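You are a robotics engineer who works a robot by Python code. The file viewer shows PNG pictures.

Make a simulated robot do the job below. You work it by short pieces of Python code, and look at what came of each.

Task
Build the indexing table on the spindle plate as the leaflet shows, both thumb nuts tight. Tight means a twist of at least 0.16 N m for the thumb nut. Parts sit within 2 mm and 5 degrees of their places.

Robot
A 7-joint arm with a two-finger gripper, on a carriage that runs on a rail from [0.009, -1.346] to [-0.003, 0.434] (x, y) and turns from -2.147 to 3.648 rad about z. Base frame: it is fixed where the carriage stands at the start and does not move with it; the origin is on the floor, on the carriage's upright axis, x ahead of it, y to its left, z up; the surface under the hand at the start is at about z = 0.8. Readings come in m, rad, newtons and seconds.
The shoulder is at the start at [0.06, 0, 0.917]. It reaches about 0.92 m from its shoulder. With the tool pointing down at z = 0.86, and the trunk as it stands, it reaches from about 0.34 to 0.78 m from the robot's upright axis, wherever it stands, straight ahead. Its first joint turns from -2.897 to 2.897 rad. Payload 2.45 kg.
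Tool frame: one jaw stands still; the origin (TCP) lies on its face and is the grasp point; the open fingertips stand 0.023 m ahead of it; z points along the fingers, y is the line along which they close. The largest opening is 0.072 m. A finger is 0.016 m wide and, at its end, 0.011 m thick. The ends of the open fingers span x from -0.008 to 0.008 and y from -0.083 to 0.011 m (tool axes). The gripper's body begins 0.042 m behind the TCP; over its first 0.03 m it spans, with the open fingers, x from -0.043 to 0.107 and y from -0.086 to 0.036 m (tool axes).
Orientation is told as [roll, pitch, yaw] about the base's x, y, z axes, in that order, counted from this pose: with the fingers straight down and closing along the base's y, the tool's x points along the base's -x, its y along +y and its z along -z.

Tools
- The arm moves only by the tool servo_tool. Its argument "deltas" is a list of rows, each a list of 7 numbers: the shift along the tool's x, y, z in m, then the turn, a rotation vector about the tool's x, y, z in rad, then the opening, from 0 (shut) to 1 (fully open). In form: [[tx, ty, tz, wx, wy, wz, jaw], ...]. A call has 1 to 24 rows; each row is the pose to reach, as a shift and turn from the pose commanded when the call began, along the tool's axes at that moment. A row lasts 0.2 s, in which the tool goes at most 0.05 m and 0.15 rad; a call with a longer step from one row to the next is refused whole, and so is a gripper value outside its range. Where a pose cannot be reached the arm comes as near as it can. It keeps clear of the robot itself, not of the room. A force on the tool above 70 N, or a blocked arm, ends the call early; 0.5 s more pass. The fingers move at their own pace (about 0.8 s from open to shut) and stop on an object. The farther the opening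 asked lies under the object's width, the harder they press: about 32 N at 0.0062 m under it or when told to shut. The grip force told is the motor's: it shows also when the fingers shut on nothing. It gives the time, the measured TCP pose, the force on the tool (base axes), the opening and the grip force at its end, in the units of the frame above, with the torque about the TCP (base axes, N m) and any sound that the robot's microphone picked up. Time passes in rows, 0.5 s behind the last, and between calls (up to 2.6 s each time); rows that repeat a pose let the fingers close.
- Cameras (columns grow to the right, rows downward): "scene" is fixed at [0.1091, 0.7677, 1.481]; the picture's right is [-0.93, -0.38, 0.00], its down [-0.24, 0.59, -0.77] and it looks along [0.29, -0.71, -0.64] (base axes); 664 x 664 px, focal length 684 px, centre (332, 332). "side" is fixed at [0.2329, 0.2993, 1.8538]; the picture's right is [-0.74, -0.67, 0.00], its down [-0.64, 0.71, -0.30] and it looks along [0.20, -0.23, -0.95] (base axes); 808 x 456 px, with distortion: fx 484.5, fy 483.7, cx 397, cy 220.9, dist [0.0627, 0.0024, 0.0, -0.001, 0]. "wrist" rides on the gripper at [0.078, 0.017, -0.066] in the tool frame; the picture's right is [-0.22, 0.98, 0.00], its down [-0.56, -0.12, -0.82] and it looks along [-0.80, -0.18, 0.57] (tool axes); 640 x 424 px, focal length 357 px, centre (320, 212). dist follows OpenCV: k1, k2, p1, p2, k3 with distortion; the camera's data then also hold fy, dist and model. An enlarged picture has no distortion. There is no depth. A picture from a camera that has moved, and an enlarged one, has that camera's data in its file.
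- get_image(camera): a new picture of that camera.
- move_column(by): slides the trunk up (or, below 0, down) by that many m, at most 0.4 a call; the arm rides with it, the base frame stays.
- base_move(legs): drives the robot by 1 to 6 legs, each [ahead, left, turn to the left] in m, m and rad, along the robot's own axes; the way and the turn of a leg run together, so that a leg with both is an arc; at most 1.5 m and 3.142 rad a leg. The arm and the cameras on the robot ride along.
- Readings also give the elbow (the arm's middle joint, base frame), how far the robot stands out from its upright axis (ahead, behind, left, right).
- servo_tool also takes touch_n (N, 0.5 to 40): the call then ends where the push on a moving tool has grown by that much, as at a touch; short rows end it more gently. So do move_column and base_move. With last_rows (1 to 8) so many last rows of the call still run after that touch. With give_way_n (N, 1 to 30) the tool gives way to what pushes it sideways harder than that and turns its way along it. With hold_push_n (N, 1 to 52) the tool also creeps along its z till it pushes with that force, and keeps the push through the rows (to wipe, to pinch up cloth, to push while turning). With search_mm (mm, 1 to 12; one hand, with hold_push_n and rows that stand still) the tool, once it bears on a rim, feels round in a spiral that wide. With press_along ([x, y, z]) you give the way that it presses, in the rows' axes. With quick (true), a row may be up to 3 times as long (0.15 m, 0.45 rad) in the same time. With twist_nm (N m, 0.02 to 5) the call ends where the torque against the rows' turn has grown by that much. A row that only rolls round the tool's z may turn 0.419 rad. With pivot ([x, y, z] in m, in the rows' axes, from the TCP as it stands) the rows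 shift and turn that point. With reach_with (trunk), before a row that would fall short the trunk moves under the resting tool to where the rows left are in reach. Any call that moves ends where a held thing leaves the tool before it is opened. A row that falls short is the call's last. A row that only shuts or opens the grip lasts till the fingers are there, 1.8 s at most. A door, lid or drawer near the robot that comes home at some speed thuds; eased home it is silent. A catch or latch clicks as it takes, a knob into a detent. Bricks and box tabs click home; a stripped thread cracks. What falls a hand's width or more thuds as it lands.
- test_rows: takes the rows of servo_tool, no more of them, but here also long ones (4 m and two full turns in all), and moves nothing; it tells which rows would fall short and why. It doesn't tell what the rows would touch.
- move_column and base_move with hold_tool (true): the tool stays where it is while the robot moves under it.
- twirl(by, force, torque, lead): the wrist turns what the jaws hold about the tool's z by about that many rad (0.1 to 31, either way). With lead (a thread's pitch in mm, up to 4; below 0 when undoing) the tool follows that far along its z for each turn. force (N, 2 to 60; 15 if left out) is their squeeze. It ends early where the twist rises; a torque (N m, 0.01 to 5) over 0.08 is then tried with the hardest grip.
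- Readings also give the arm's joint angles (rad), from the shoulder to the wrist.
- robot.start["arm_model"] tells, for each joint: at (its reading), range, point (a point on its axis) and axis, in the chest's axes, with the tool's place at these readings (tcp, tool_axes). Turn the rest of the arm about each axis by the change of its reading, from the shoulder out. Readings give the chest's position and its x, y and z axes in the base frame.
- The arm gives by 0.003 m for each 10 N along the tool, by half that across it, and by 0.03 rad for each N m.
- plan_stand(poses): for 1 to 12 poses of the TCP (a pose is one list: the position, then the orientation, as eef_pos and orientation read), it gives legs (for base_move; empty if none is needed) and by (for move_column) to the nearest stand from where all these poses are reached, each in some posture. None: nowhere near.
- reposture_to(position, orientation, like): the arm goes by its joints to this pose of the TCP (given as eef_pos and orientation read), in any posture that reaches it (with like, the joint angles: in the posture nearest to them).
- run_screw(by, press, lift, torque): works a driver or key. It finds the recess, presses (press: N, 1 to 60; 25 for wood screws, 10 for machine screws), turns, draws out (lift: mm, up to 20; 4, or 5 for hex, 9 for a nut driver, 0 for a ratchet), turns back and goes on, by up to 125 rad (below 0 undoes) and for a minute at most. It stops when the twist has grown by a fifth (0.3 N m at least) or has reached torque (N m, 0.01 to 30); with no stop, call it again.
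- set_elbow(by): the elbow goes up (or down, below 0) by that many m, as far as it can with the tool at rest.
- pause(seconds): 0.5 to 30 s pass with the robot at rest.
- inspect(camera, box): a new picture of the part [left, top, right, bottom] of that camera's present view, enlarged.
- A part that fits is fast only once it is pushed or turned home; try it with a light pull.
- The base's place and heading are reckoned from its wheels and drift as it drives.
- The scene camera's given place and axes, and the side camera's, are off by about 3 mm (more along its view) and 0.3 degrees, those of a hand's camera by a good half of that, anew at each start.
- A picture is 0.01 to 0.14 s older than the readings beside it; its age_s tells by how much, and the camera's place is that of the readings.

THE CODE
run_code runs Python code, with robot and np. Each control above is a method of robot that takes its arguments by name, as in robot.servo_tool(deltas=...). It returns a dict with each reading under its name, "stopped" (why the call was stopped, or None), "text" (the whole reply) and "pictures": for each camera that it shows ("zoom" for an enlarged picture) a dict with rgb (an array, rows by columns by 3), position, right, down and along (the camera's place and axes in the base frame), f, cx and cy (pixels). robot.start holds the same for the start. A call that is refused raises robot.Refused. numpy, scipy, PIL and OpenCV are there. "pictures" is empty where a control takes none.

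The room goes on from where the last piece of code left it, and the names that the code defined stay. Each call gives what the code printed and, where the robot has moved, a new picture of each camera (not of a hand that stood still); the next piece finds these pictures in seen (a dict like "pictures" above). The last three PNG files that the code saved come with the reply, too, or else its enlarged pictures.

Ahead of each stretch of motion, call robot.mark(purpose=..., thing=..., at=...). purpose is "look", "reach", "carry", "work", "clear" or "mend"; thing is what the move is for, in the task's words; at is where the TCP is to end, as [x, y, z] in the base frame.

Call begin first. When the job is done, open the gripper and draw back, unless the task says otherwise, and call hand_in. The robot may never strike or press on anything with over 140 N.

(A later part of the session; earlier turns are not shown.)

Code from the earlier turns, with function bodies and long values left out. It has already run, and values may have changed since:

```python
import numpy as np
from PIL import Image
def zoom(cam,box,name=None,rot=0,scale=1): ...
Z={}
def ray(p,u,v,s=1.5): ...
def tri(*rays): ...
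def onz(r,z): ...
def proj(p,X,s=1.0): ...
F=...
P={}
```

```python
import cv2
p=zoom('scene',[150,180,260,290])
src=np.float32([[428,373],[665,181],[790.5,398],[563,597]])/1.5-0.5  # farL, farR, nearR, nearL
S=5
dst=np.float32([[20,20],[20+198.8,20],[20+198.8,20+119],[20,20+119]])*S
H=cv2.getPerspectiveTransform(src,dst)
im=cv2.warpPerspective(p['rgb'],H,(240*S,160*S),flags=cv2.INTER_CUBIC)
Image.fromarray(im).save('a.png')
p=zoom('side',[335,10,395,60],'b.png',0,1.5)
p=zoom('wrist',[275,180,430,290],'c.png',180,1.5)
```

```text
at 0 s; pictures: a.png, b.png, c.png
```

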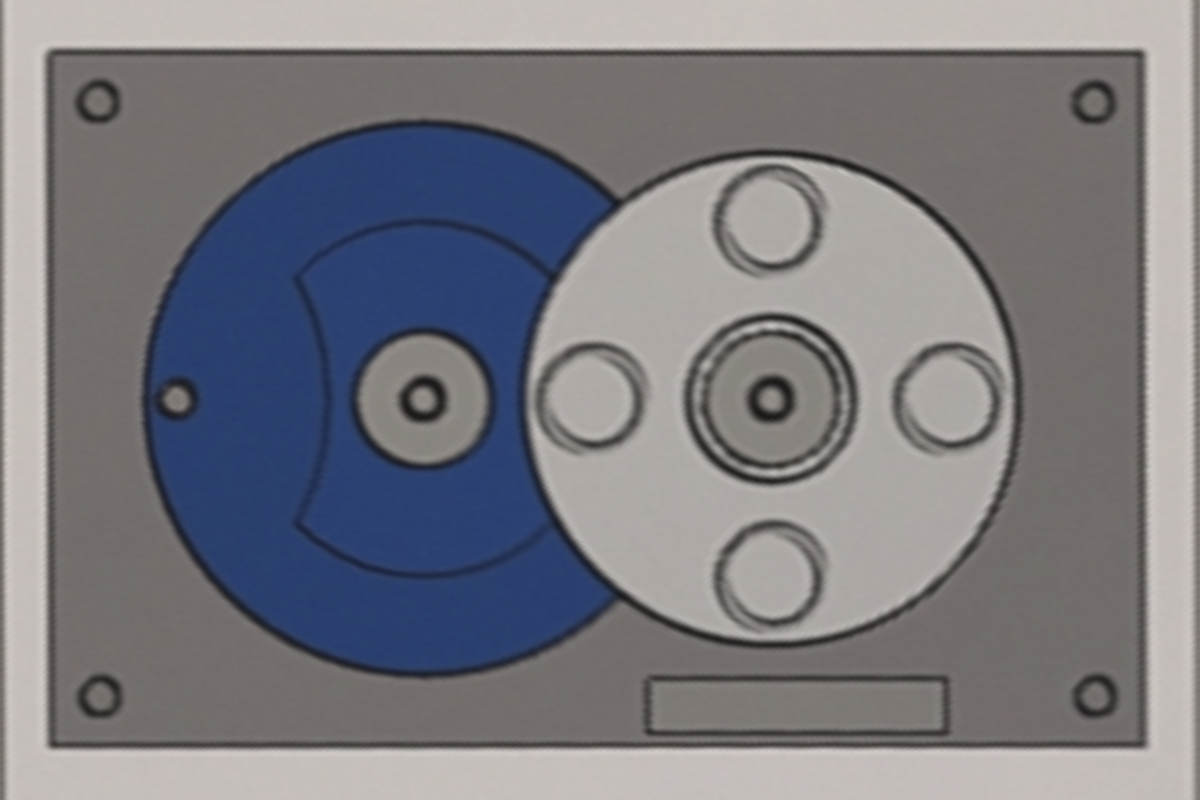

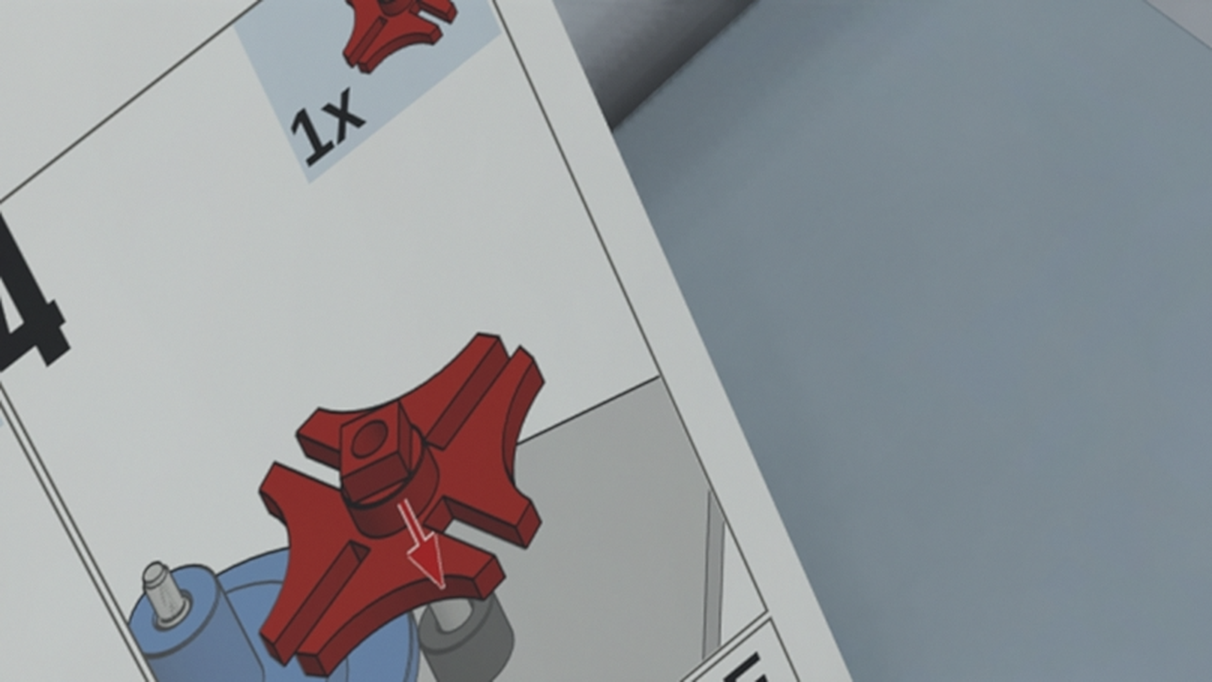

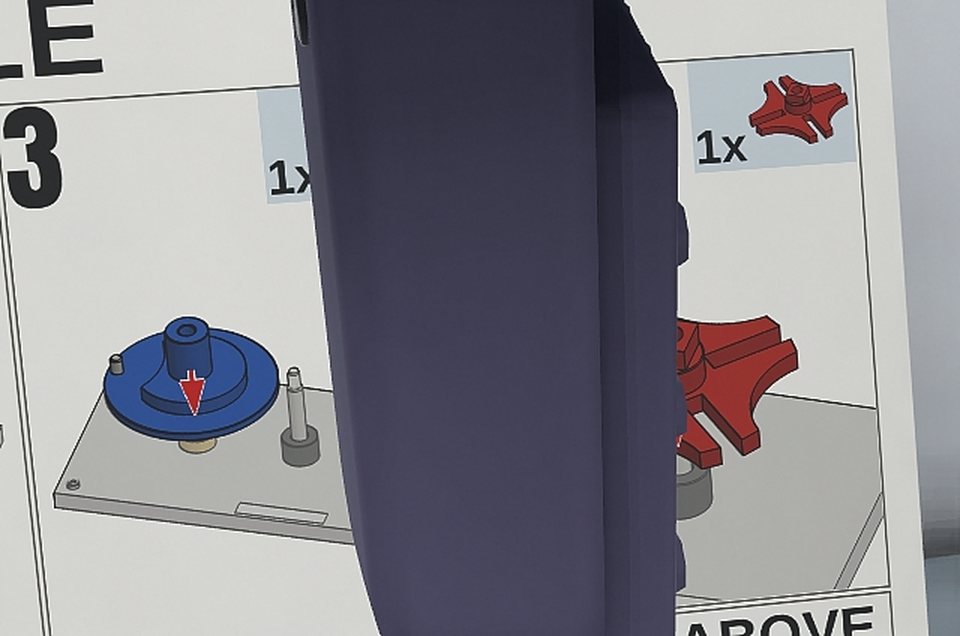

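```python
from scipy.ndimage import map_coordinates, gaussian_filter
from scipy.optimize import least_squares
from PIL import ImageDraw
SC=robot.start['pictures']['scene']; SD=robot.start['pictures']['side']
def zoom_at(cam,X,mag=6,base=None):
    b=base or {'scene':SC,'side':SD}[cam]
    u,v=proj(b,X)[0]
    if 'dist' in b and b.get('dist') is not None:
        x=(u-b['cx'])/b['f'];y=(v-b['cy'])/b['f'];r2=x*x+y*y;k=1+b['dist'][0]*r2
        u=b['cx']+x*k*b['f'];v=b['cy']+y*k*b['f']
    h,w=b['rgb'].shape[:2]; hw=w/mag/2; hh=h/mag/2
    u=min(max(u,hw),w-hw);v=min(max(v,hh),h-hh)
    return zoom(cam,[round(u-hw),round(v-hh),round(u+hw),round(v+hh)])
def circ(c,r,a,ax=None):
    a=np.asarray(a); e1,e2=(np.array([1.,0,0]),np.array([0,1.,0])) if ax is None else ax
    return np.array(c)+r*(np.cos(a)[:,None]*e1+np.sin(a)[:,None]*e2)
def edges(p,pts,nrm,w=4,sig=0.8,thr=2.0):
    im=gaussian_filter(p['rgb'].astype(float),(sig,sig,0)); t=np.arange(-w,w+.01,.25); out=[];ok=[]
    for q,n in zip(pts,nrm):
        xy=q[None]+t[:,None]*n[None]-0.5
        v=np.stack([map_coordinates(im[...,c],[xy[:,1],xy[:,0]],order=1,mode='nearest') for c in range(3)],-1)
        g=np.linalg.norm(np.gradient(v,.25,axis=0),axis=1); g=gaussian_filter(g,1.5); i=int(np.argmax(g))
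        good=0<i<len(t)-1 and g[i]>thr and 1<q[0]<im.shape[1]-1 and 1<q[1]<im.shape[0]-1
        d=0
        if good: d=0.5*(g[i-1]-g[i+1])/(g[i-1]-2*g[i]+g[i+1]-1e-9)
        out.append(q+(t[i]+d*.25)*n);ok.append(good)
    return np.array(out),np.array(ok)
def circ_edges(p,c,r,arcs=((0,360),),w=4,n=90,thr=2.0):
    a=np.concatenate([np.radians(np.arange(a0,a1,360/n)) for a0,a1 in arcs])
    q=proj(p,circ(c,r,a));q2=proj(p,circ(c,r,a+1e-3));t=q2-q;t/=np.linalg.norm(t,axis=1)[:,None]
    e,ok=edges(p,q,np.stack([t[:,1],-t[:,0]],-1),w,thr=thr);return e[ok]
def backz(p,uv,z):
    uv=np.atleast_2d(uv)
    d=np.array(p['along'])+np.outer((uv[:,0]-p['cx'])/p['f'],p['right'])+np.outer((uv[:,1]-p['cy'])/p['f'],p['down'])
    return np.array(p['position'])+d*((z-p['position'][2])/d[:,2])[:,None]
def fit_circle(p,c,r,arcs=((0,360),),ws=(6,3,2),fixr=False,thr=2.0):
    c=np.array(c,float)
    for w in ws:
        e=circ_edges(p,c,r,arcs,w,thr=thr);X=backz(p,e,c[2])
        if fixr:
            s=least_squares(lambda v:np.hypot(X[:,0]-v[0],X[:,1]-v[1])-r,[c[0],c[1]],loss='soft_l1',f_scale=1e-4,x_scale=1e-3);c[:2]=s.x
        else:
            s=least_squares(lambda v:np.hypot(X[:,0]-v[0],X[:,1]-v[1])-v[2],[c[0],c[1],r],loss='soft_l1',f_scale=1e-4,x_scale=1e-3);c[:2]=s.x[:2];r=s.x[2]
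    return c,r,float(np.median(abs(s.fun))),len(e)
def draw(p,curves,name,s=1.5,crop=None):
    im=Image.fromarray(p['rgb']).resize((int(p['rgb'].shape[1]*s),int(p['rgb'].shape[0]*s)),Image.LANCZOS);d=ImageDraw.Draw(im)
    for C in curves:
        for u,v in proj(p,C,s): d.ellipse([u-1.3,v-1.3,u+.3,v+.3],fill=(0,255,0))
    if crop: im=im.crop(crop)
    if name: im.save(name)
    return im
A=np.radians(np.arange(0,360,6))
R0={'brass':.011,'black':.011,'nut1':.0125,'nut2':.0125,'blue':.0125,'postL_top':.003,'postR_top':.003}
ZZ={};C={}
for k,r in R0.items():
    rs=[]
    for cam in('scene','side'):
        p=zoom_at(cam,P[k]);ZZ[k,cam]=p
        c,rr,res,n=fit_circle(p,P[k],r,ws=(4,3,2) if r>.005 else (3,2,2));print(k,cam,c,round(rr,5),round(res,5),n)
        rs.append(ray(p,*proj(p,c)[0],s=1))
    print('   ',tri(*rs))
```

```text
brass scene [0.5633 0.2357 0.8134] 0.01188 3e-05 88
brass side [0.5631 0.2353 0.8134] 0.01147 2e-05 90
    (array([0.5634, 0.2353, 0.8129]), [0.00017726279494873544, 0.00017726279494866226])
black scene [ 0.4329 -0.076   0.8195] 0.01188 6e-05 80
black side [ 0.432  -0.0766  0.8195] 0.01173 9e-05 85
    (array([ 0.4325, -0.0766,  0.8192]), [0.0004757487442493675, 0.00047574874424931144])
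nut1 scene [0.4635 0.2194 0.8192] 0.01333 4e-05 86
nut1 side [0.4626 0.2194 0.8192] 0.0134 3e-05 90
    (array([0.463 , 0.2195, 0.8195]), [0.0003948669828692645, 0.000394866982869275])
nut2 scene [0.3884 0.0992 0.8189] 0.01335 4e-05 76
nut2 side [0.3872 0.0993 0.8189] 0.01335 3e-05 90
    (array([0.3877, 0.0995, 0.8193]), [0.0005172689202052035, 0.0005172689202050913])
blue scene [ 0.5684 -0.1386  0.8511] 0.01393 9e-05 85
blue side [ 0.5677 -0.1395  0.8511] 0.01382 7e-05 88
    (array([ 0.5684, -0.1397,  0.8504]), [0.00041747155001588726, 0.0004174715500158796])
postL_top scene [0.5262 0.1101 0.8861] 0.00294 3e-05 87
postL_top side [0.5253 0.1101 0.8861] 0.00289 2e-05 90
    (array([0.5256, 0.1103, 0.8863]), [0.0003553214641876869, 0.0003553214641877268])
postR_top scene [0.5263 0.0411 0.8866] 0.00293 4e-05 87
postR_top side [0.5259 0.0403 0.8866] 0.00312 8e-05 81
    (array([0.5264, 0.0402, 0.8859]), [0.00031387552593148264, 0.00031387552593146816])
at 0 s; pictures: 034_zoom.png, 035_zoom.png, 036_zoom.png
```

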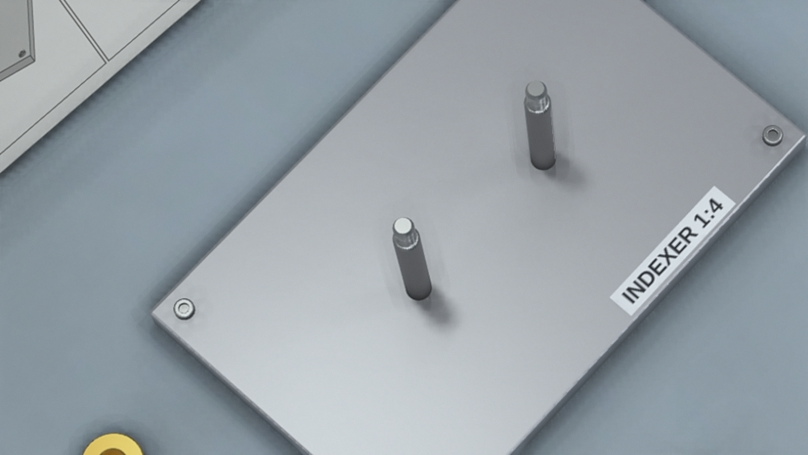

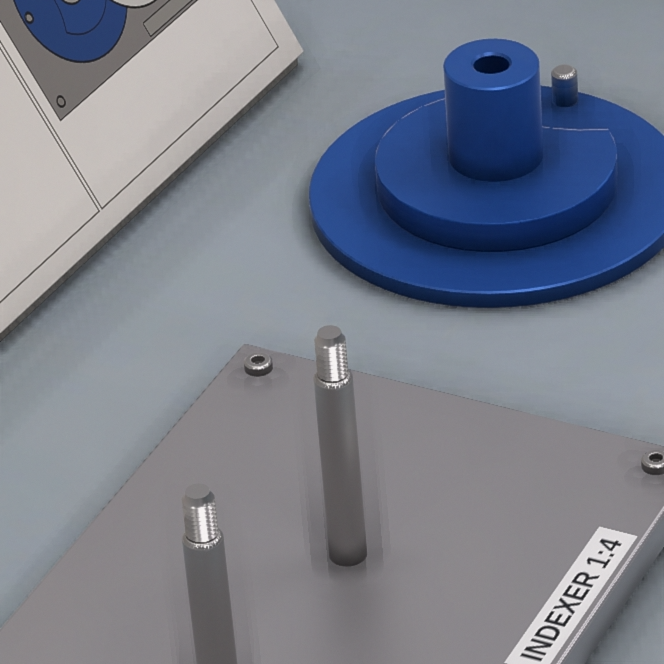

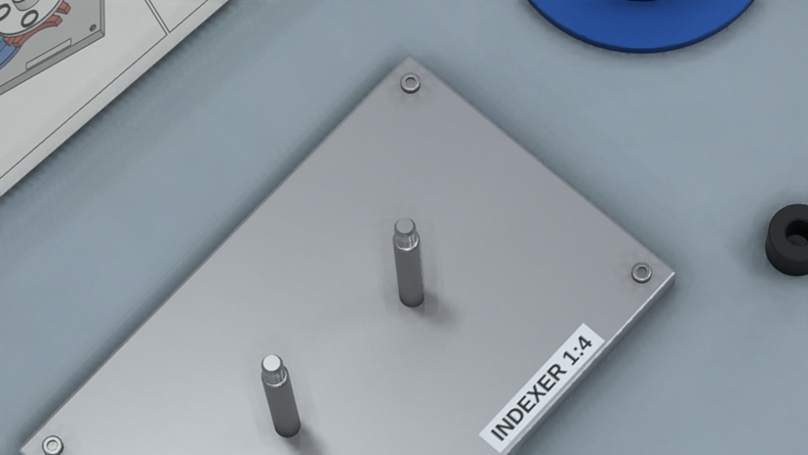

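```python
def fit_z(p,c,r,arcs,ws=(6,3,2)):
    c=np.array(c,float)
    for w in ws:
        e=circ_edges(p,c,r,arcs,w)
        s=least_squares(lambda v:np.hypot(*(backz(p,e,v[0])[:,:2]-c[:2]).T)-r,[c[2]],loss='soft_l1',f_scale=1e-4,x_scale=1e-3);c[2]=s.x[0]
    return c[2],float(np.median(abs(s.fun))),len(e)
def near(c,p,hw=60):
    a=np.degrees(np.arctan2(p['position'][1]-c[1],p['position'][0]-c[0]));return ((a-hw,a+hw),)
ims=[]
for k,c,r,zb in [('brass',[0.5633,0.2357,0.8134],.0119,.804),('black',[0.4329,-0.076,0.8195],.0119,.804),('nut1',[0.4635,0.2194,0.8192],.0134,.8075)]:
    p=ZZ[k,'scene'];z=fit_z(p,[c[0],c[1],zb],r,near(c,p));print(k,z,c[2]-z[0])
    ims.append(draw(p,[circ(c,r,A),circ([c[0],c[1],z[0]],r,A)],None,3,(746,746,1246,1246)))
W=Image.new('RGB',(1500,500));[W.paste(i,(500*n,0)) for n,i in enumerate(ims)];W.save('a.png')
# white
p=Z['sc_white']
rings=[]
for u,v in [(539,535),(667,427),(325,457),(454,350)]:
    c0=onz(ray(p,u,v),0.8115);rings.append(c0);print(c0)
rings=np.array(rings);cw=(rings[1]+rings[2])/2;print('centre',cw,rings.mean(0))
o,d=ray(p,500.5,383.5);t=((cw-o)[:2]@d[:2])/(d[:2]@d[:2]);hub=o+t*d;print('hub top',hub)
print(fit_circle(p,hub,.0165));print(fit_circle(p,[cw[0],cw[1],.8095],.049))
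draw(p,[circ(hub,.0165,A),circ([cw[0],cw[1],.8095],.049,A)],'b.png')
print(np.degrees(np.arctan2(*(rings[2]-rings[1])[1::-1])),np.degrees(np.arctan2(*(rings[0]-rings[3])[1::-1])))
# red
p=Z['sc_red']
tips=[(583,140),(652,150),(884,492),(863,558),(393,833),(320,822),(103,446),(131,383)]
T=np.array([onz(ray(p,u,v),.8119) for u,v in tips]);cr=T.mean(0);print(cr,np.hypot(*(T-cr)[:,:2].T))
M=(T[0::2]+T[1::2])/2-cr;print(np.degrees(np.arctan2(M[:,1],M[:,0])))
sq=np.array([onz(ray(p,u,v),.8317) for u,v in [(499,293),(567,390),(435,463),(373,362)]]);print(sq,sq.mean(0),np.linalg.norm(sq-np.roll(sq,1,0),axis=1))
D=sq-np.roll(sq,1,0);print(np.degrees(np.arctan2(D[:,1],D[:,0])))
draw(p,[circ([cr[0],cr[1],z],.013,A) for z in (.8119,.8235)],'c.png')
```

```text
brass (np.float64(0.8042998188551429), 0.0001348667439740759, 27) 0.009100181144857111
black (np.float64(0.8037035926121568), 7.871591470255419e-05, 30) 0.01579640738784316
nut1 (np.float64(0.808380964243349), 4.8391243339537815e-05, 31) 0.010819035756650996
[ 0.3912 -0.2457  0.8115]
[ 0.3795 -0.2942  0.8115]
[ 0.4403 -0.257   0.8115]
[ 0.4293 -0.3065  0.8115]
centre [ 0.4099 -0.2756  0.8115] [ 0.4101 -0.2759  0.8115]
hub top [ 0.4099 -0.2756  0.8253]
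(array([ 0.4095, -0.2743,  0.8253]), np.float64(0.01695556136602252), 0.0001094406704657408, 77)
(array([ 0.4095, -0.2744,  0.8095]), np.float64(0.04969910699557375), 8.790116196093212e-05, 87)
31.464117757169117 122.04604225587732
[0.4339 0.4244 0.8119] [0.0491 0.049  0.0489 0.049  0.0491 0.0491 0.0491 0.0491]
[ -77.0891 -166.9964  103.0797   12.9443]
[[0.4369 0.4129 0.8317]
 [0.4218 0.4217 0.8317]
 [0.4312 0.4364 0.8317]
 [0.4458 0.4272 0.8317]] [0.4339 0.4245 0.8317] [0.0169 0.0174 0.0175 0.0173]
[-121.9437  149.739    57.7616  -32.23  ]
at 0 s; pictures: a.png, b.png, c.png
```

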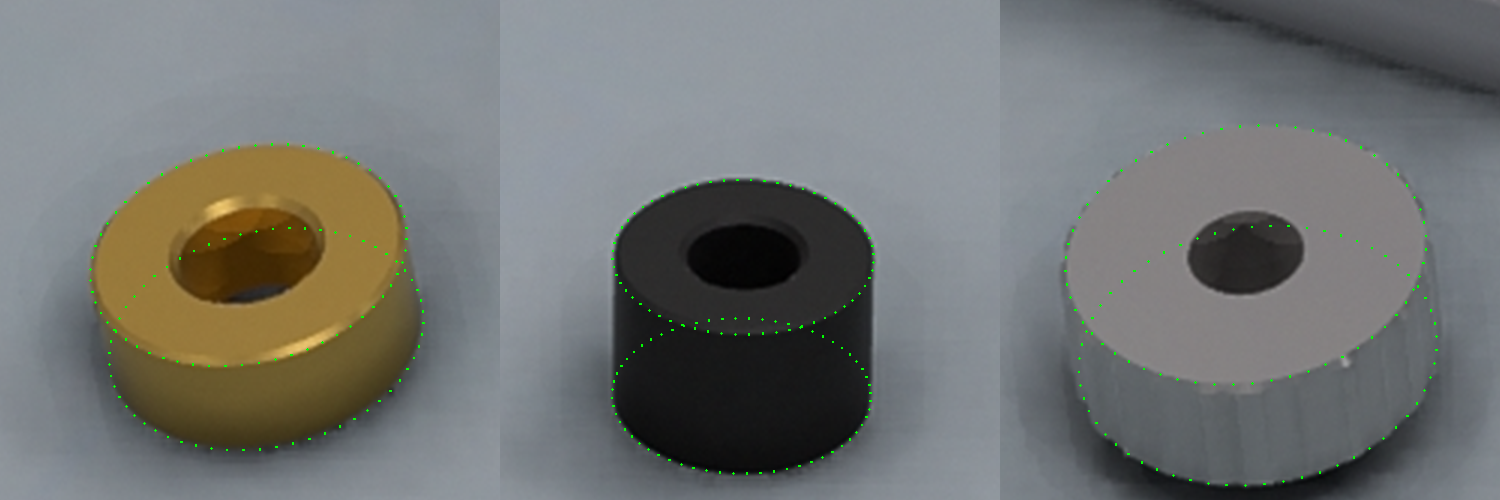

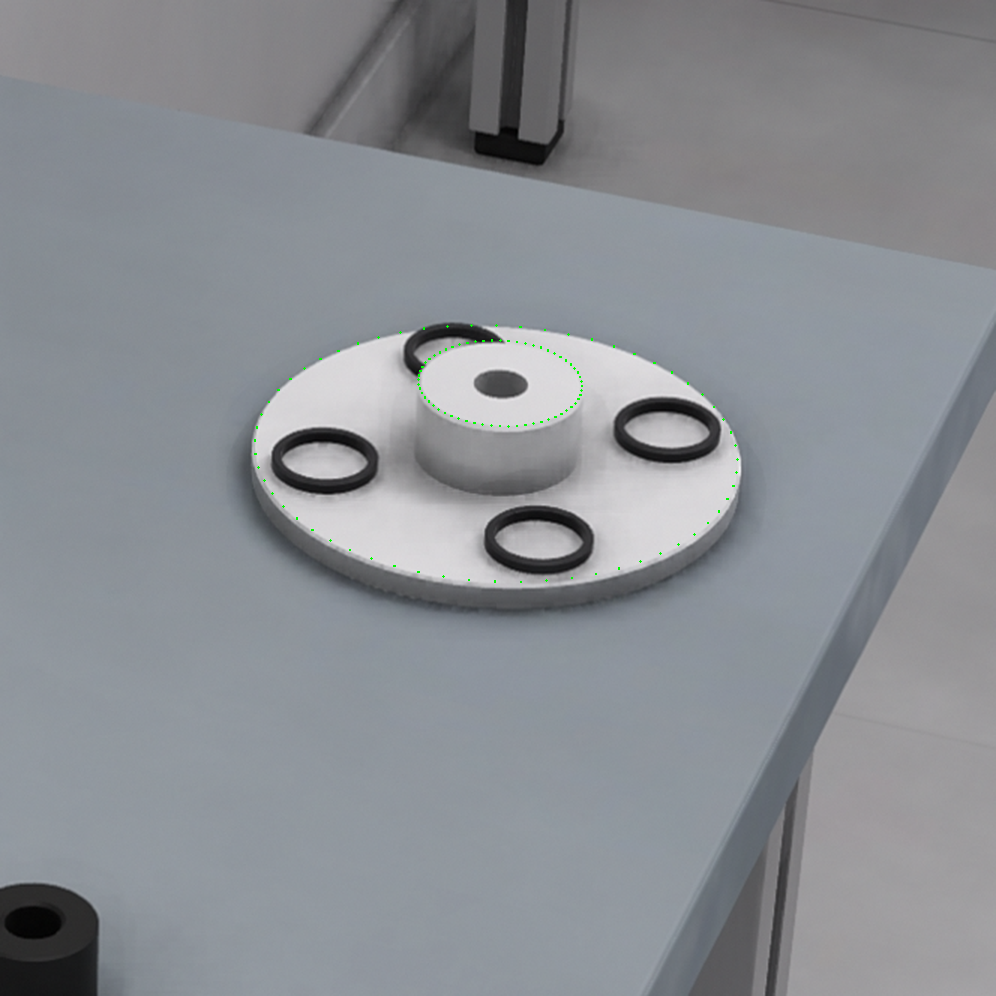

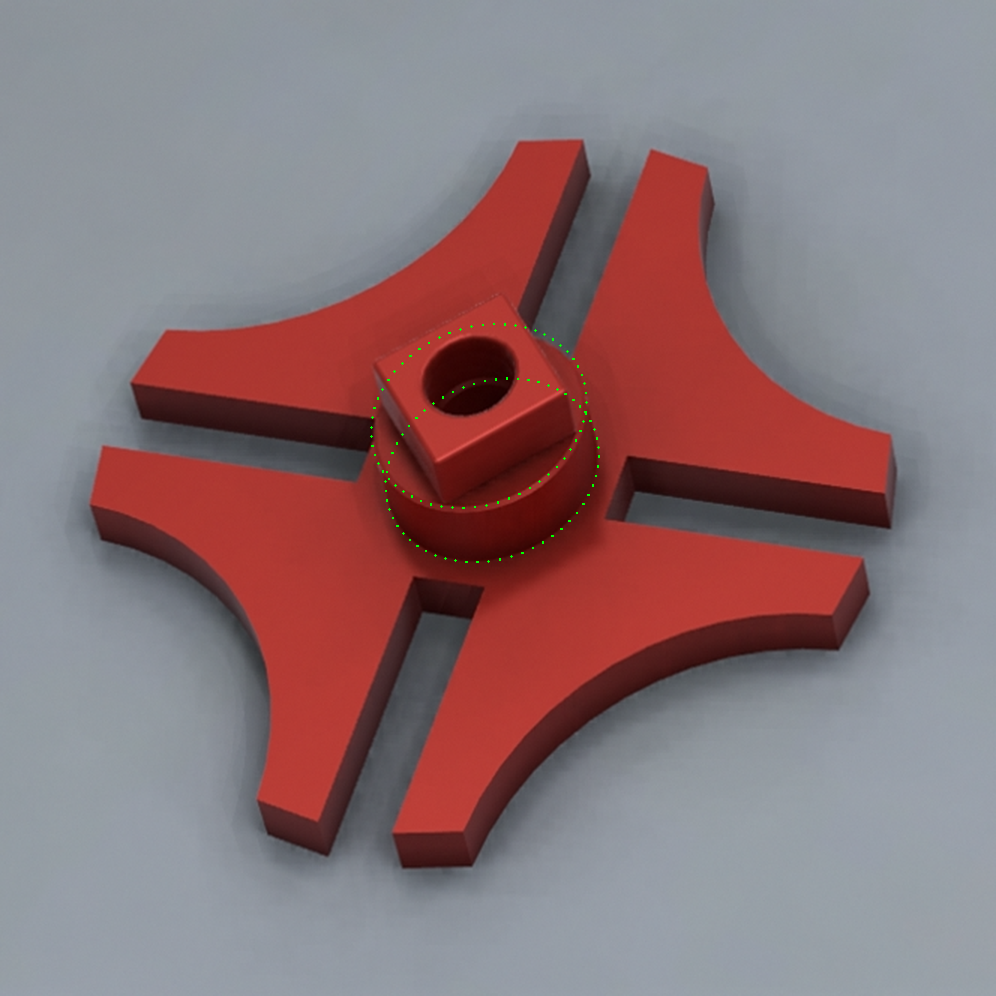

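```python
from scipy.spatial.transform import Rotation as Rot
RB=np.diag([-1.,1,-1])
def Rof(o): return Rot.from_euler('xyz',o).as_matrix()@RB
def Ryaw(y): return Rof([0,0,y])
class St: pass
S=St(); S.p=np.array(robot.start['eef_pos'],float); S.R=Ryaw(0); S.yaw=0.; S.w=.072; S.r=robot.start; LOG=[]
def show(r):
    print('t',r['time'],'stop',r['stopped'],'| pos',r['eef_pos'],'ori',r['orientation'],'F',r['contact_force'],'M',r['moment'],'w',r['gripper_width'],'g',r['grip_force'])
    print('   cmd',S.p,round(S.yaw,4),'meas-cmd mm',np.round((np.array(r['eef_pos'])-S.p)*1000,1),'q',r['joint angles'])
    ex=[l for l in r['text'].split('\n') if l.split(':')[0] not in r]
    if ex: print('   ',ex)
def rows_of(poses,tilt=None):
    out=[]
    for x,y,z,yaw,w in poses:
        R=Ryaw(yaw) if tilt is None else Rof([tilt[0],tilt[1],yaw])
        out.append([*map(float,S.R.T@(np.array([x,y,z])-S.p)),*map(float,Rot.from_matrix(S.R.T@R).as_rotvec()),float(np.clip(w/.072,0,1))])
    return out
def run(poses,tilt=None,**kw):
    r=robot.servo_tool(deltas=rows_of(poses,tilt),**kw); l=poses[-1]
    if r['stopped'] or any(k in kw for k in('hold_push_n','give_way_n')):
        S.p=np.array(r['eef_pos'],float);S.R=Rof(r['orientation']);S.yaw=S.yaw+((r['orientation'][2]-S.yaw+np.pi)%(2*np.pi)-np.pi)
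    else:
        S.p=np.array(l[:3],float);S.yaw=l[3];S.R=Ryaw(l[3]) if tilt is None else Rof([tilt[0],tilt[1],l[3]])
    S.w=l[4];S.r=r;LOG.append((S.p.copy(),S.yaw,r));show(r);return r
def cur(): return np.array([*S.p,S.yaw,S.w])
def path(wps,blend=.03,v=.042,wv=.135,ramp=2.5,nmin=2):
    W=np.array([cur()]+[np.array(w,float) for w in wps]);pts=[W[0]]
    for i in range(1,len(W)-1):
        a,b,c=W[i-1],W[i],W[i+1];la=np.linalg.norm((b-a)[:3]);lc=np.linalg.norm((c-b)[:3])
        fa=min(blend/max(la,1e-9),.5);fc=min(blend/max(lc,1e-9),.5);p0=b+(a-b)*fa;p2=b+(c-b)*fc
        for t in np.linspace(0,1,15): pts.append((1-t)**2*p0+2*t*(1-t)*b+t*t*p2)
    pts.append(W[-1]);pts=np.array(pts);d=np.diff(pts,axis=0)
    s=np.r_[0,np.cumsum(np.maximum(np.linalg.norm(d[:,:3],axis=1)/v,abs(d[:,3])/wv)+1e-9)]
    L=s[-1];rp=min(ramp,L+1e-6);n=max(nmin,int(np.ceil(L+rp)))
    tt=np.linspace(0,n,n*50+1);vel=np.minimum(1,np.minimum(tt,n-tt)/rp);u=np.r_[0,np.cumsum((vel[1:]+vel[:-1])/2)];u=u/u[-1]*L
    return [list(np.array([np.interp(x,s,pts[:,j]) for j in range(5)])) for x in u[50::50]]
def go(wps,blend=.03,v=.042,wv=.135,ramp=2.5,nmin=2,extra=[],**kw):
    ps=path(wps,blend,v,wv,ramp,nmin)+list(extra);print('rows',len(ps))
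    while len(ps)>24: run(ps[:24],**kw);ps=ps[24:]
    return run(ps,**kw)
def ydir(yaw): return np.array([-np.sin(yaw),np.cos(yaw),0])
tgt=[0.4326,-0.0765+.012+.003,0.8675]
robot.mark(purpose='reach',thing='black spacer',at=[0.4326,-0.063,0.835])
r=go([[*tgt,0,.040]])
print(r['pictures'].keys())
```

```text
rows 10
t 2.5 stop None | pos [0.4344, -0.0608, 0.8672] ori [0.002, 0.001, 0.004] F [0.6, 0.7, -0.5] M [-0.01, 0.0, -0.01] w 0.041 g 0.0
   cmd [ 0.4326 -0.0615  0.8675] 0.0 meas-cmd mm [ 1.8  0.7 -0.3] q [0.129, 0.312, -0.038, 2.217, -0.161, 0.716, -0.375]
dict_keys([])
at 2 s; pictures: scene, wrist, side
```

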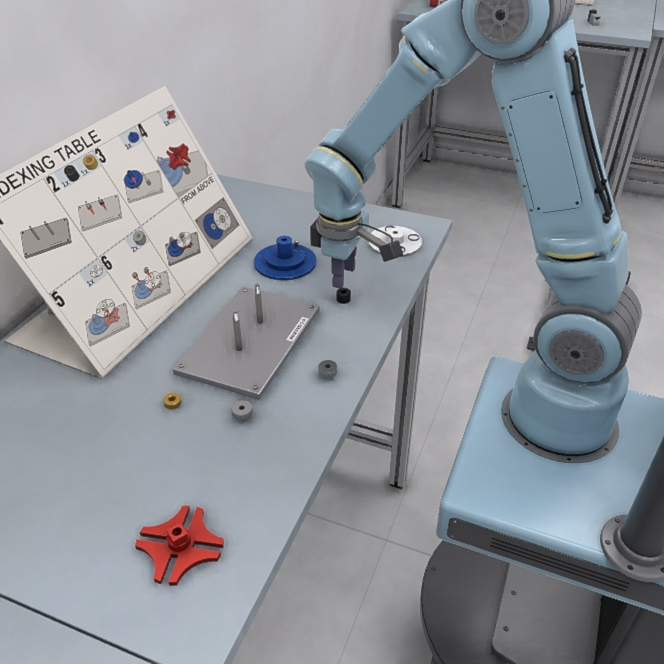

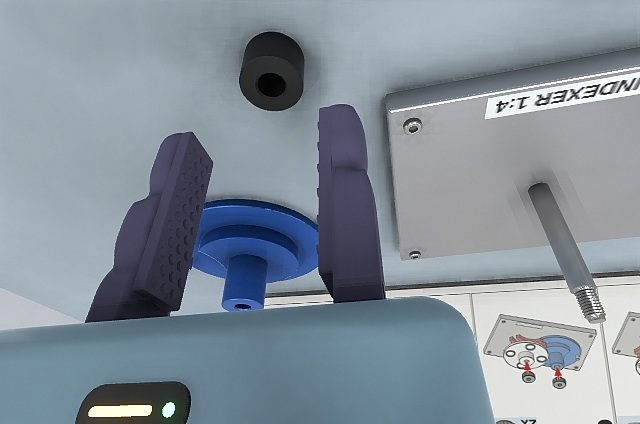

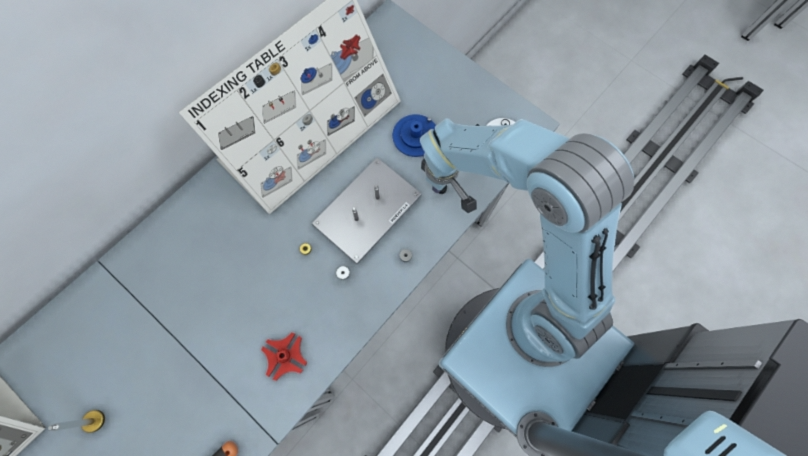

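```python
def tool_of(r): return np.array(r['eef_pos'],float),Rof(r['orientation'])
def cam_in_tool(p,r):
    t,R=tool_of(r);return R.T@(p['position']-t),R.T@np.array([p['right'],p['down'],p['along']]).T
print(cam_in_tool(robot.start['pictures']['wrist'],robot.start));print(cam_in_tool(seen['wrist'],S.r))
W1=seen['wrist'];r1=S.r
t,R=tool_of(S.r)
def fingerpts(t,R,w):
    L=[]
    for y0,y1 in((0,.011),(-w,-w-.011)):
        c=np.array([[-.008,y0,.023],[.008,y0,.023],[.008,y1,.023],[-.008,y1,.023],[-.008,y0,.023]])
        for a,b in zip(c[:-1],c[1:]): L.append(a+np.linspace(0,1,8)[:,None]*(b-a))
        for x in(-.008,.008): L.append(np.array([[x,y0,z] for z in np.arange(-.04,.023,.002)]))
    return t+np.concatenate(L)@R.T
p=zoom('wrist',[150,15,430,200]);Z['w1']=p
c,rr,res,n=fit_circle(p,[.4326,-.0765,.8193],.0119,ws=(14,8,4,2));print(c,rr,res,n)
draw(p,[fingerpts(t,R,.041),circ([.4326,-.0765,.8193],.0119,A),circ([.4326,-.0765,.804],.0119,A)],'a.png',2)
p=zoom_at('scene',t+[0,-.01,-.02]);Z['s1']=p
draw(p,[fingerpts(t,R,.041)],'b.png',1.5)
p=zoom('wrist',[380,80,640,330]);Z['w1b']=p
draw(p,[circ([.526,.041,z],r_,A) for z,r_ in((.816,.005),(.872,.005),(.886,.003))]+[circ(P['s_nearR'],.004,A),circ(P['s_farR'],.004,A)],'c.png',2)
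```

```text
(array([ 0.0761,  0.0187, -0.0648]), array([[-0.2146, -0.5617, -0.799 ],
       [ 0.9767, -0.1254, -0.1743],
       [-0.0022, -0.8179,  0.5755]]))
(array([ 0.0785,  0.0177, -0.0646]), array([[-0.2175, -0.5617, -0.7982],
       [ 0.976 , -0.1272, -0.1764],
       [-0.0024, -0.8175,  0.576 ]]))
[ 0.4299 -0.0772  0.8193] 0.011597468178000052 2.651075291459741e-05 86
at 2 s; pictures: a.png, b.png, c.png
```

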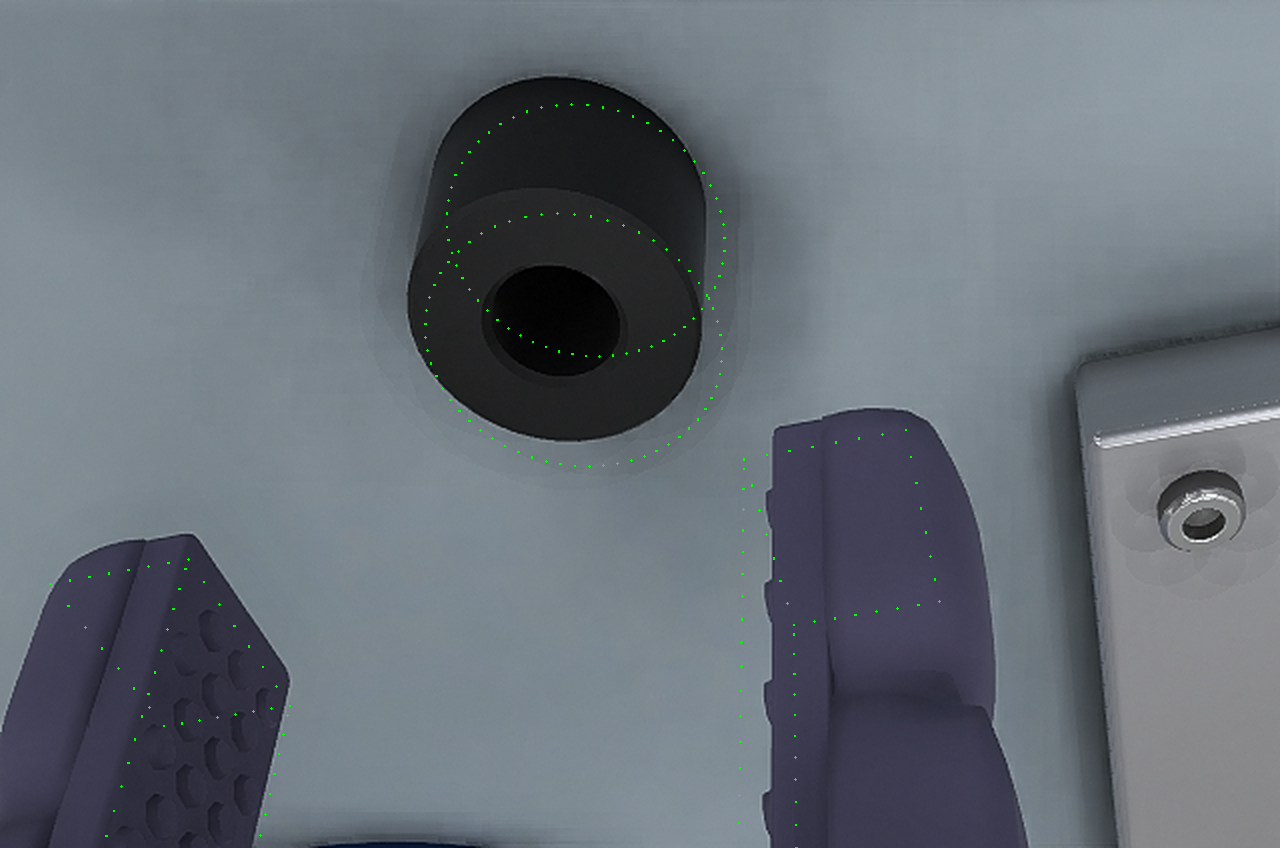

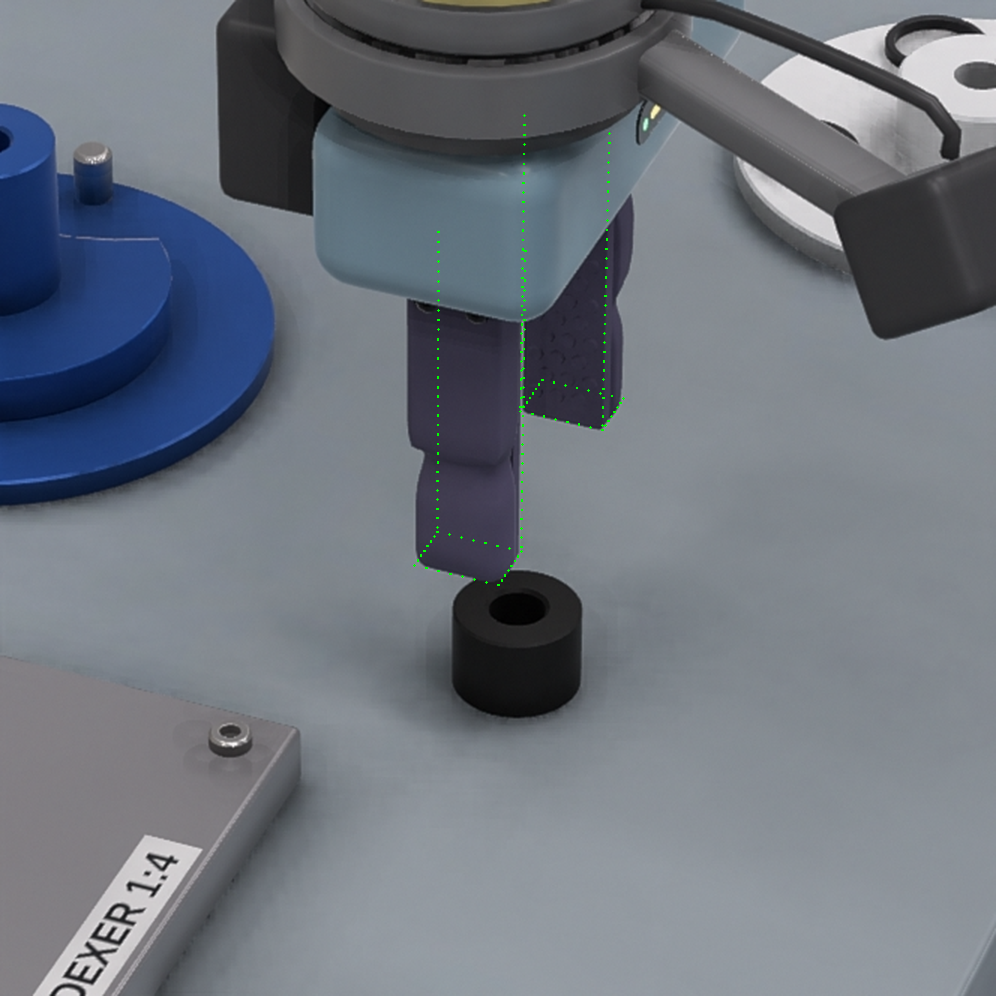

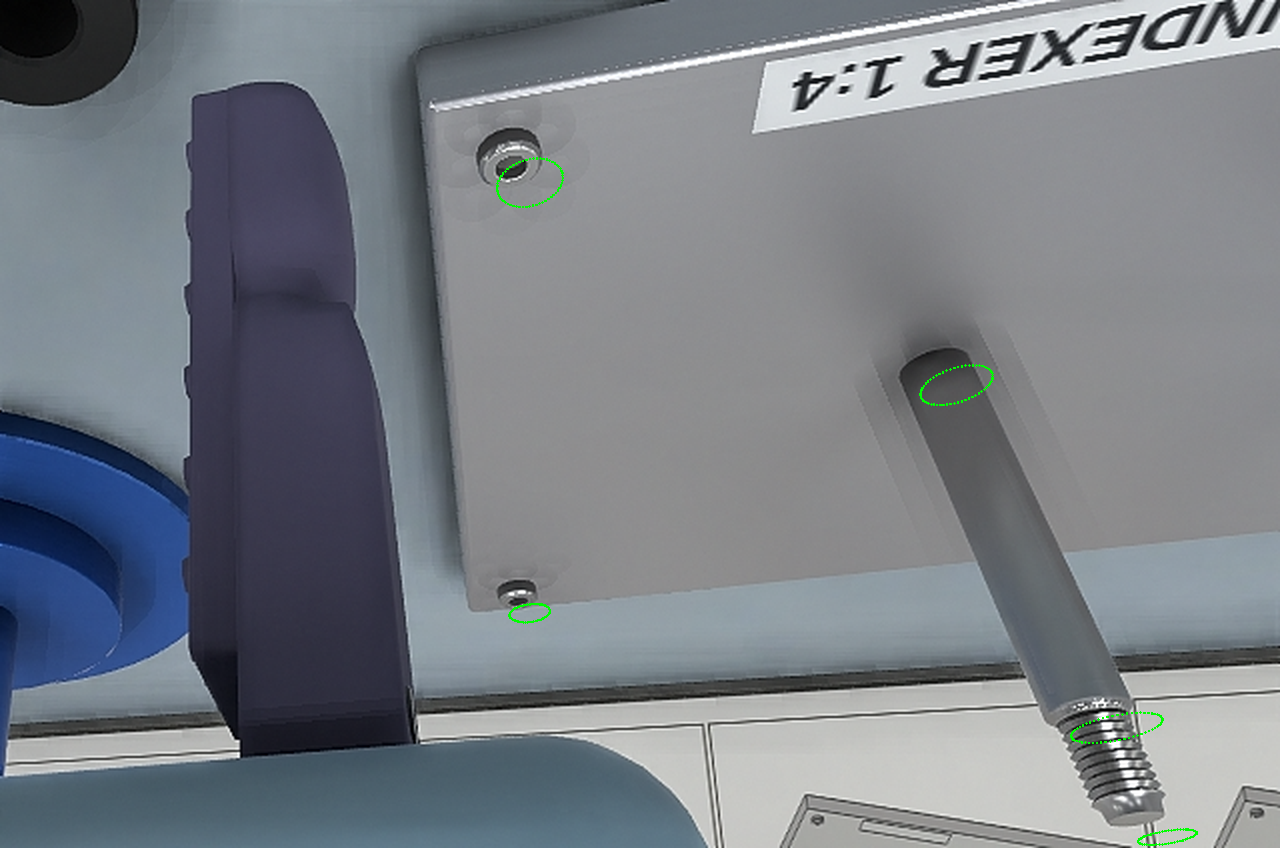

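```python
Z['w1c']=zoom('wrist',[170,220,330,326],'a.png',0,2)
Z['w1d']=zoom('wrist',[520,250,640,330],'b.png',0,2)
Z['s1b']=zoom('scene',[320,250,380,310],'c.png',0,1.5)
```

```text
at 2 s; pictures: a.png, b.png, c.png
```

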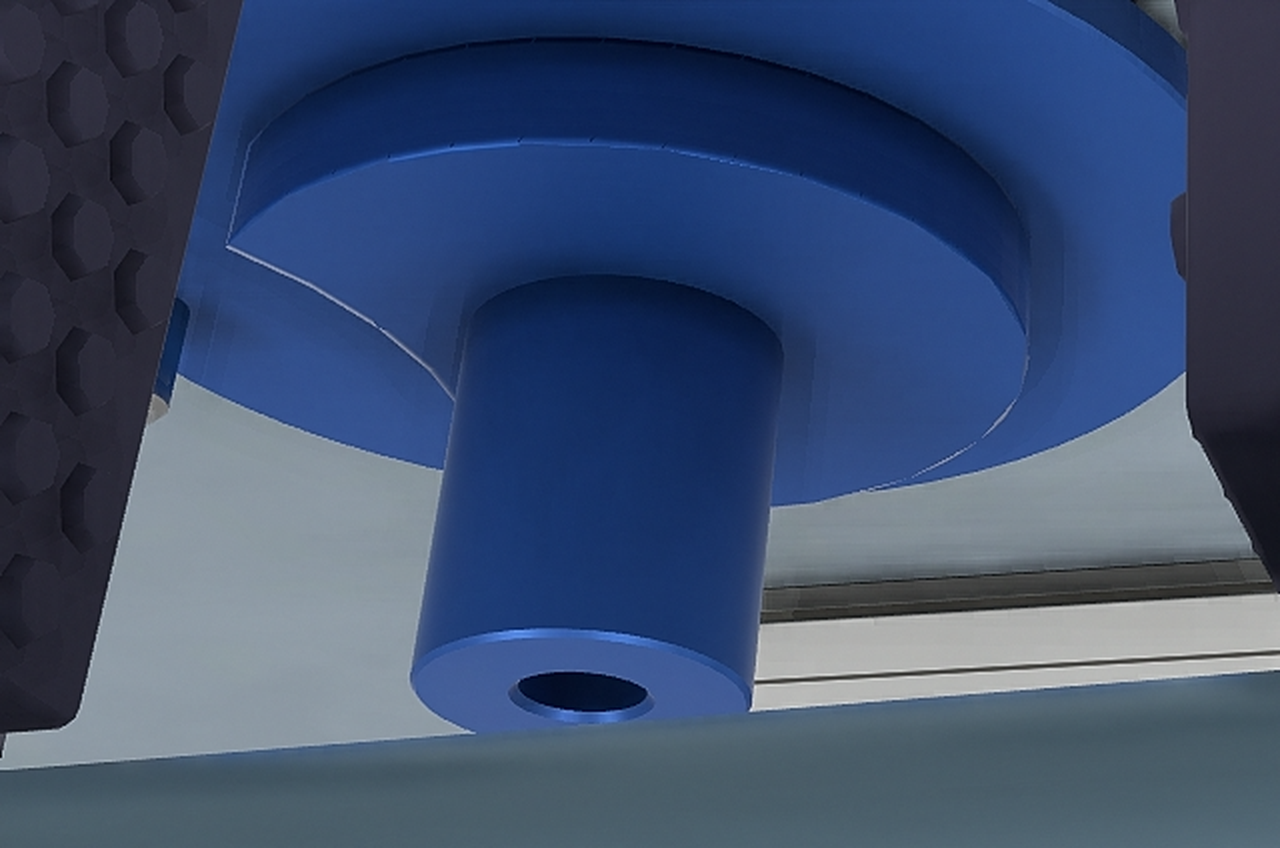

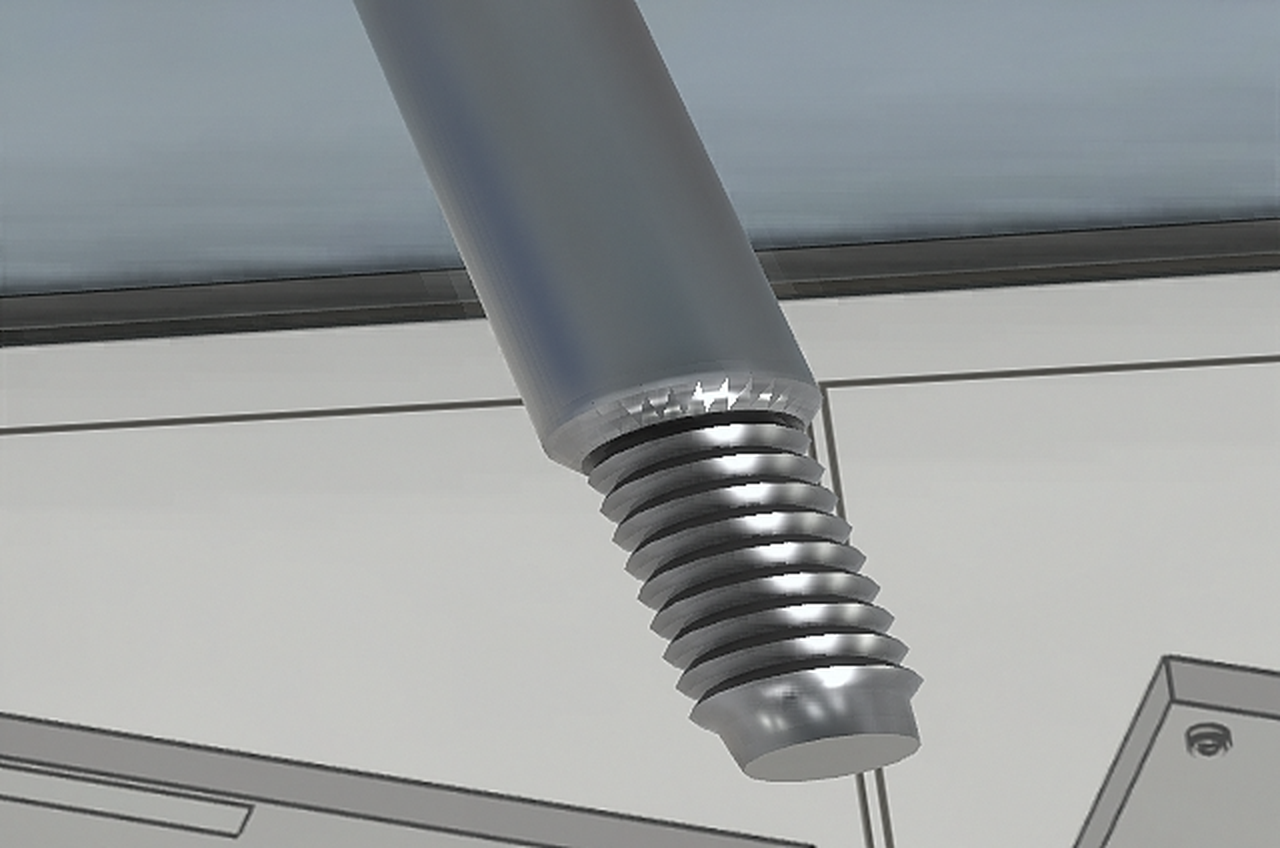

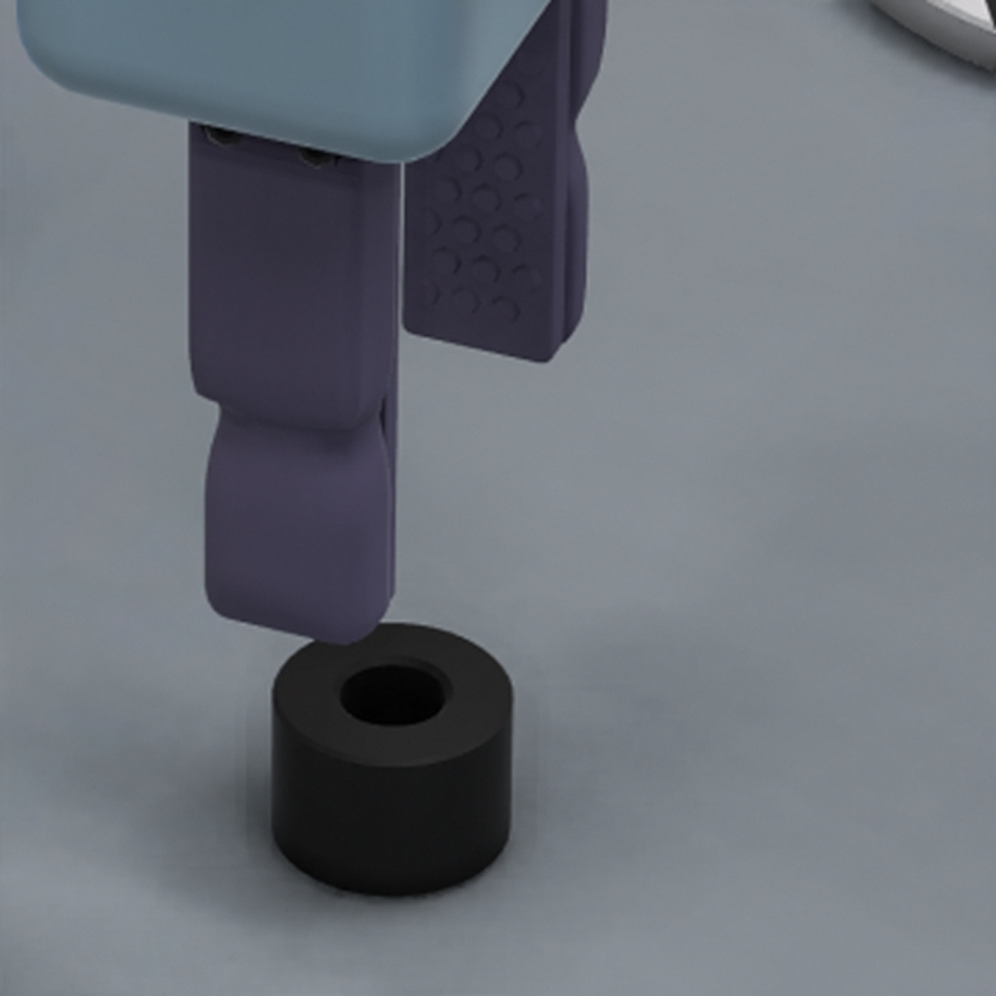

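```python
def moved(p,dp,rv):
    q=dict(p);Rm=Rot.from_rotvec(rv).as_matrix();q['position']=np.array(p['position'])+dp
    for k in('right','down','along'): q[k]=Rm@np.array(p[k])
    return q
def pnp(obs,sp=.01,sr=.02):
    def f(v):
        e=[]
        for p,X,u,w,s in obs:
            q=moved(p,v[:3],v[3:]);o,d=ray(q,u,w,s);x=np.array(X)-o;e+=list((x-d*(x@d))/.0003)
        return np.r_[e,v[:3]/sp,v[3:]/sr]
    s=least_squares(f,np.zeros(6),x_scale=1e-3);return s.x,np.linalg.norm(s.fun[:-6].reshape(-1,3),axis=1)*.3
P['black']=np.array([.4326,-.0765,.8193]);P['postR_top']=np.array([.5260,.0407,.8861]);P['postL_top']=np.array([.5257,.1103,.8862]);P['blue']=np.array([.5682,-.1396,.8506])
ub=proj(Z['w1'],c,2)[0]
obs=[(Z['w1'],P['black'],*ub,2),(Z['w1'],P['s_nearR'],1203,521,2),(Z['w1b'],P['s_farR'],518,599,2),(Z['w1c'],P['blue'],582,697,2),(Z['w1d'],P['postR_top'],832,757,2),(Z['w1b'],P['postR_base'],936,369,2)]
v,res=pnp(obs);print(v,res)
w1=moved(Z['w1'],v[:3],v[3:]);print('cam world',w1['position'])
a=tri(ray(w1,191,534,2),ray(Z['s1b'],551,362));b=tri(ray(w1,291,680,2),ray(Z['s1b'],403,331));cfix=tri(ray(w1,775,428,2),ray(Z['s1b'],396,596))
print(a,b,cfix,sep='\n');print('cmd',S.p,'meas',S.r['eef_pos'])
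```

```text
[ 0.0004  0.0021  0.0027 -0.0024 -0.0024  0.0004] [0.2191 0.1891 0.0705 0.2222 0.4443 0.3128]
cam world [ 0.3563 -0.0414  0.9346]
(array([ 0.4254, -0.0989,  0.8466]), [2.9423893396240077e-05, 2.9423893396421007e-05])
(array([ 0.4411, -0.0989,  0.8463]), [5.680509353174092e-05, 5.6805093531654294e-05])
(array([ 0.4251, -0.0564,  0.8467]), [7.520721695006057e-06, 7.520721694813913e-06])
cmd [ 0.4326 -0.0615  0.8675] meas [0.4344, -0.0608, 0.8672]
at 2 s; pictures: none, as the robot has not moved
```

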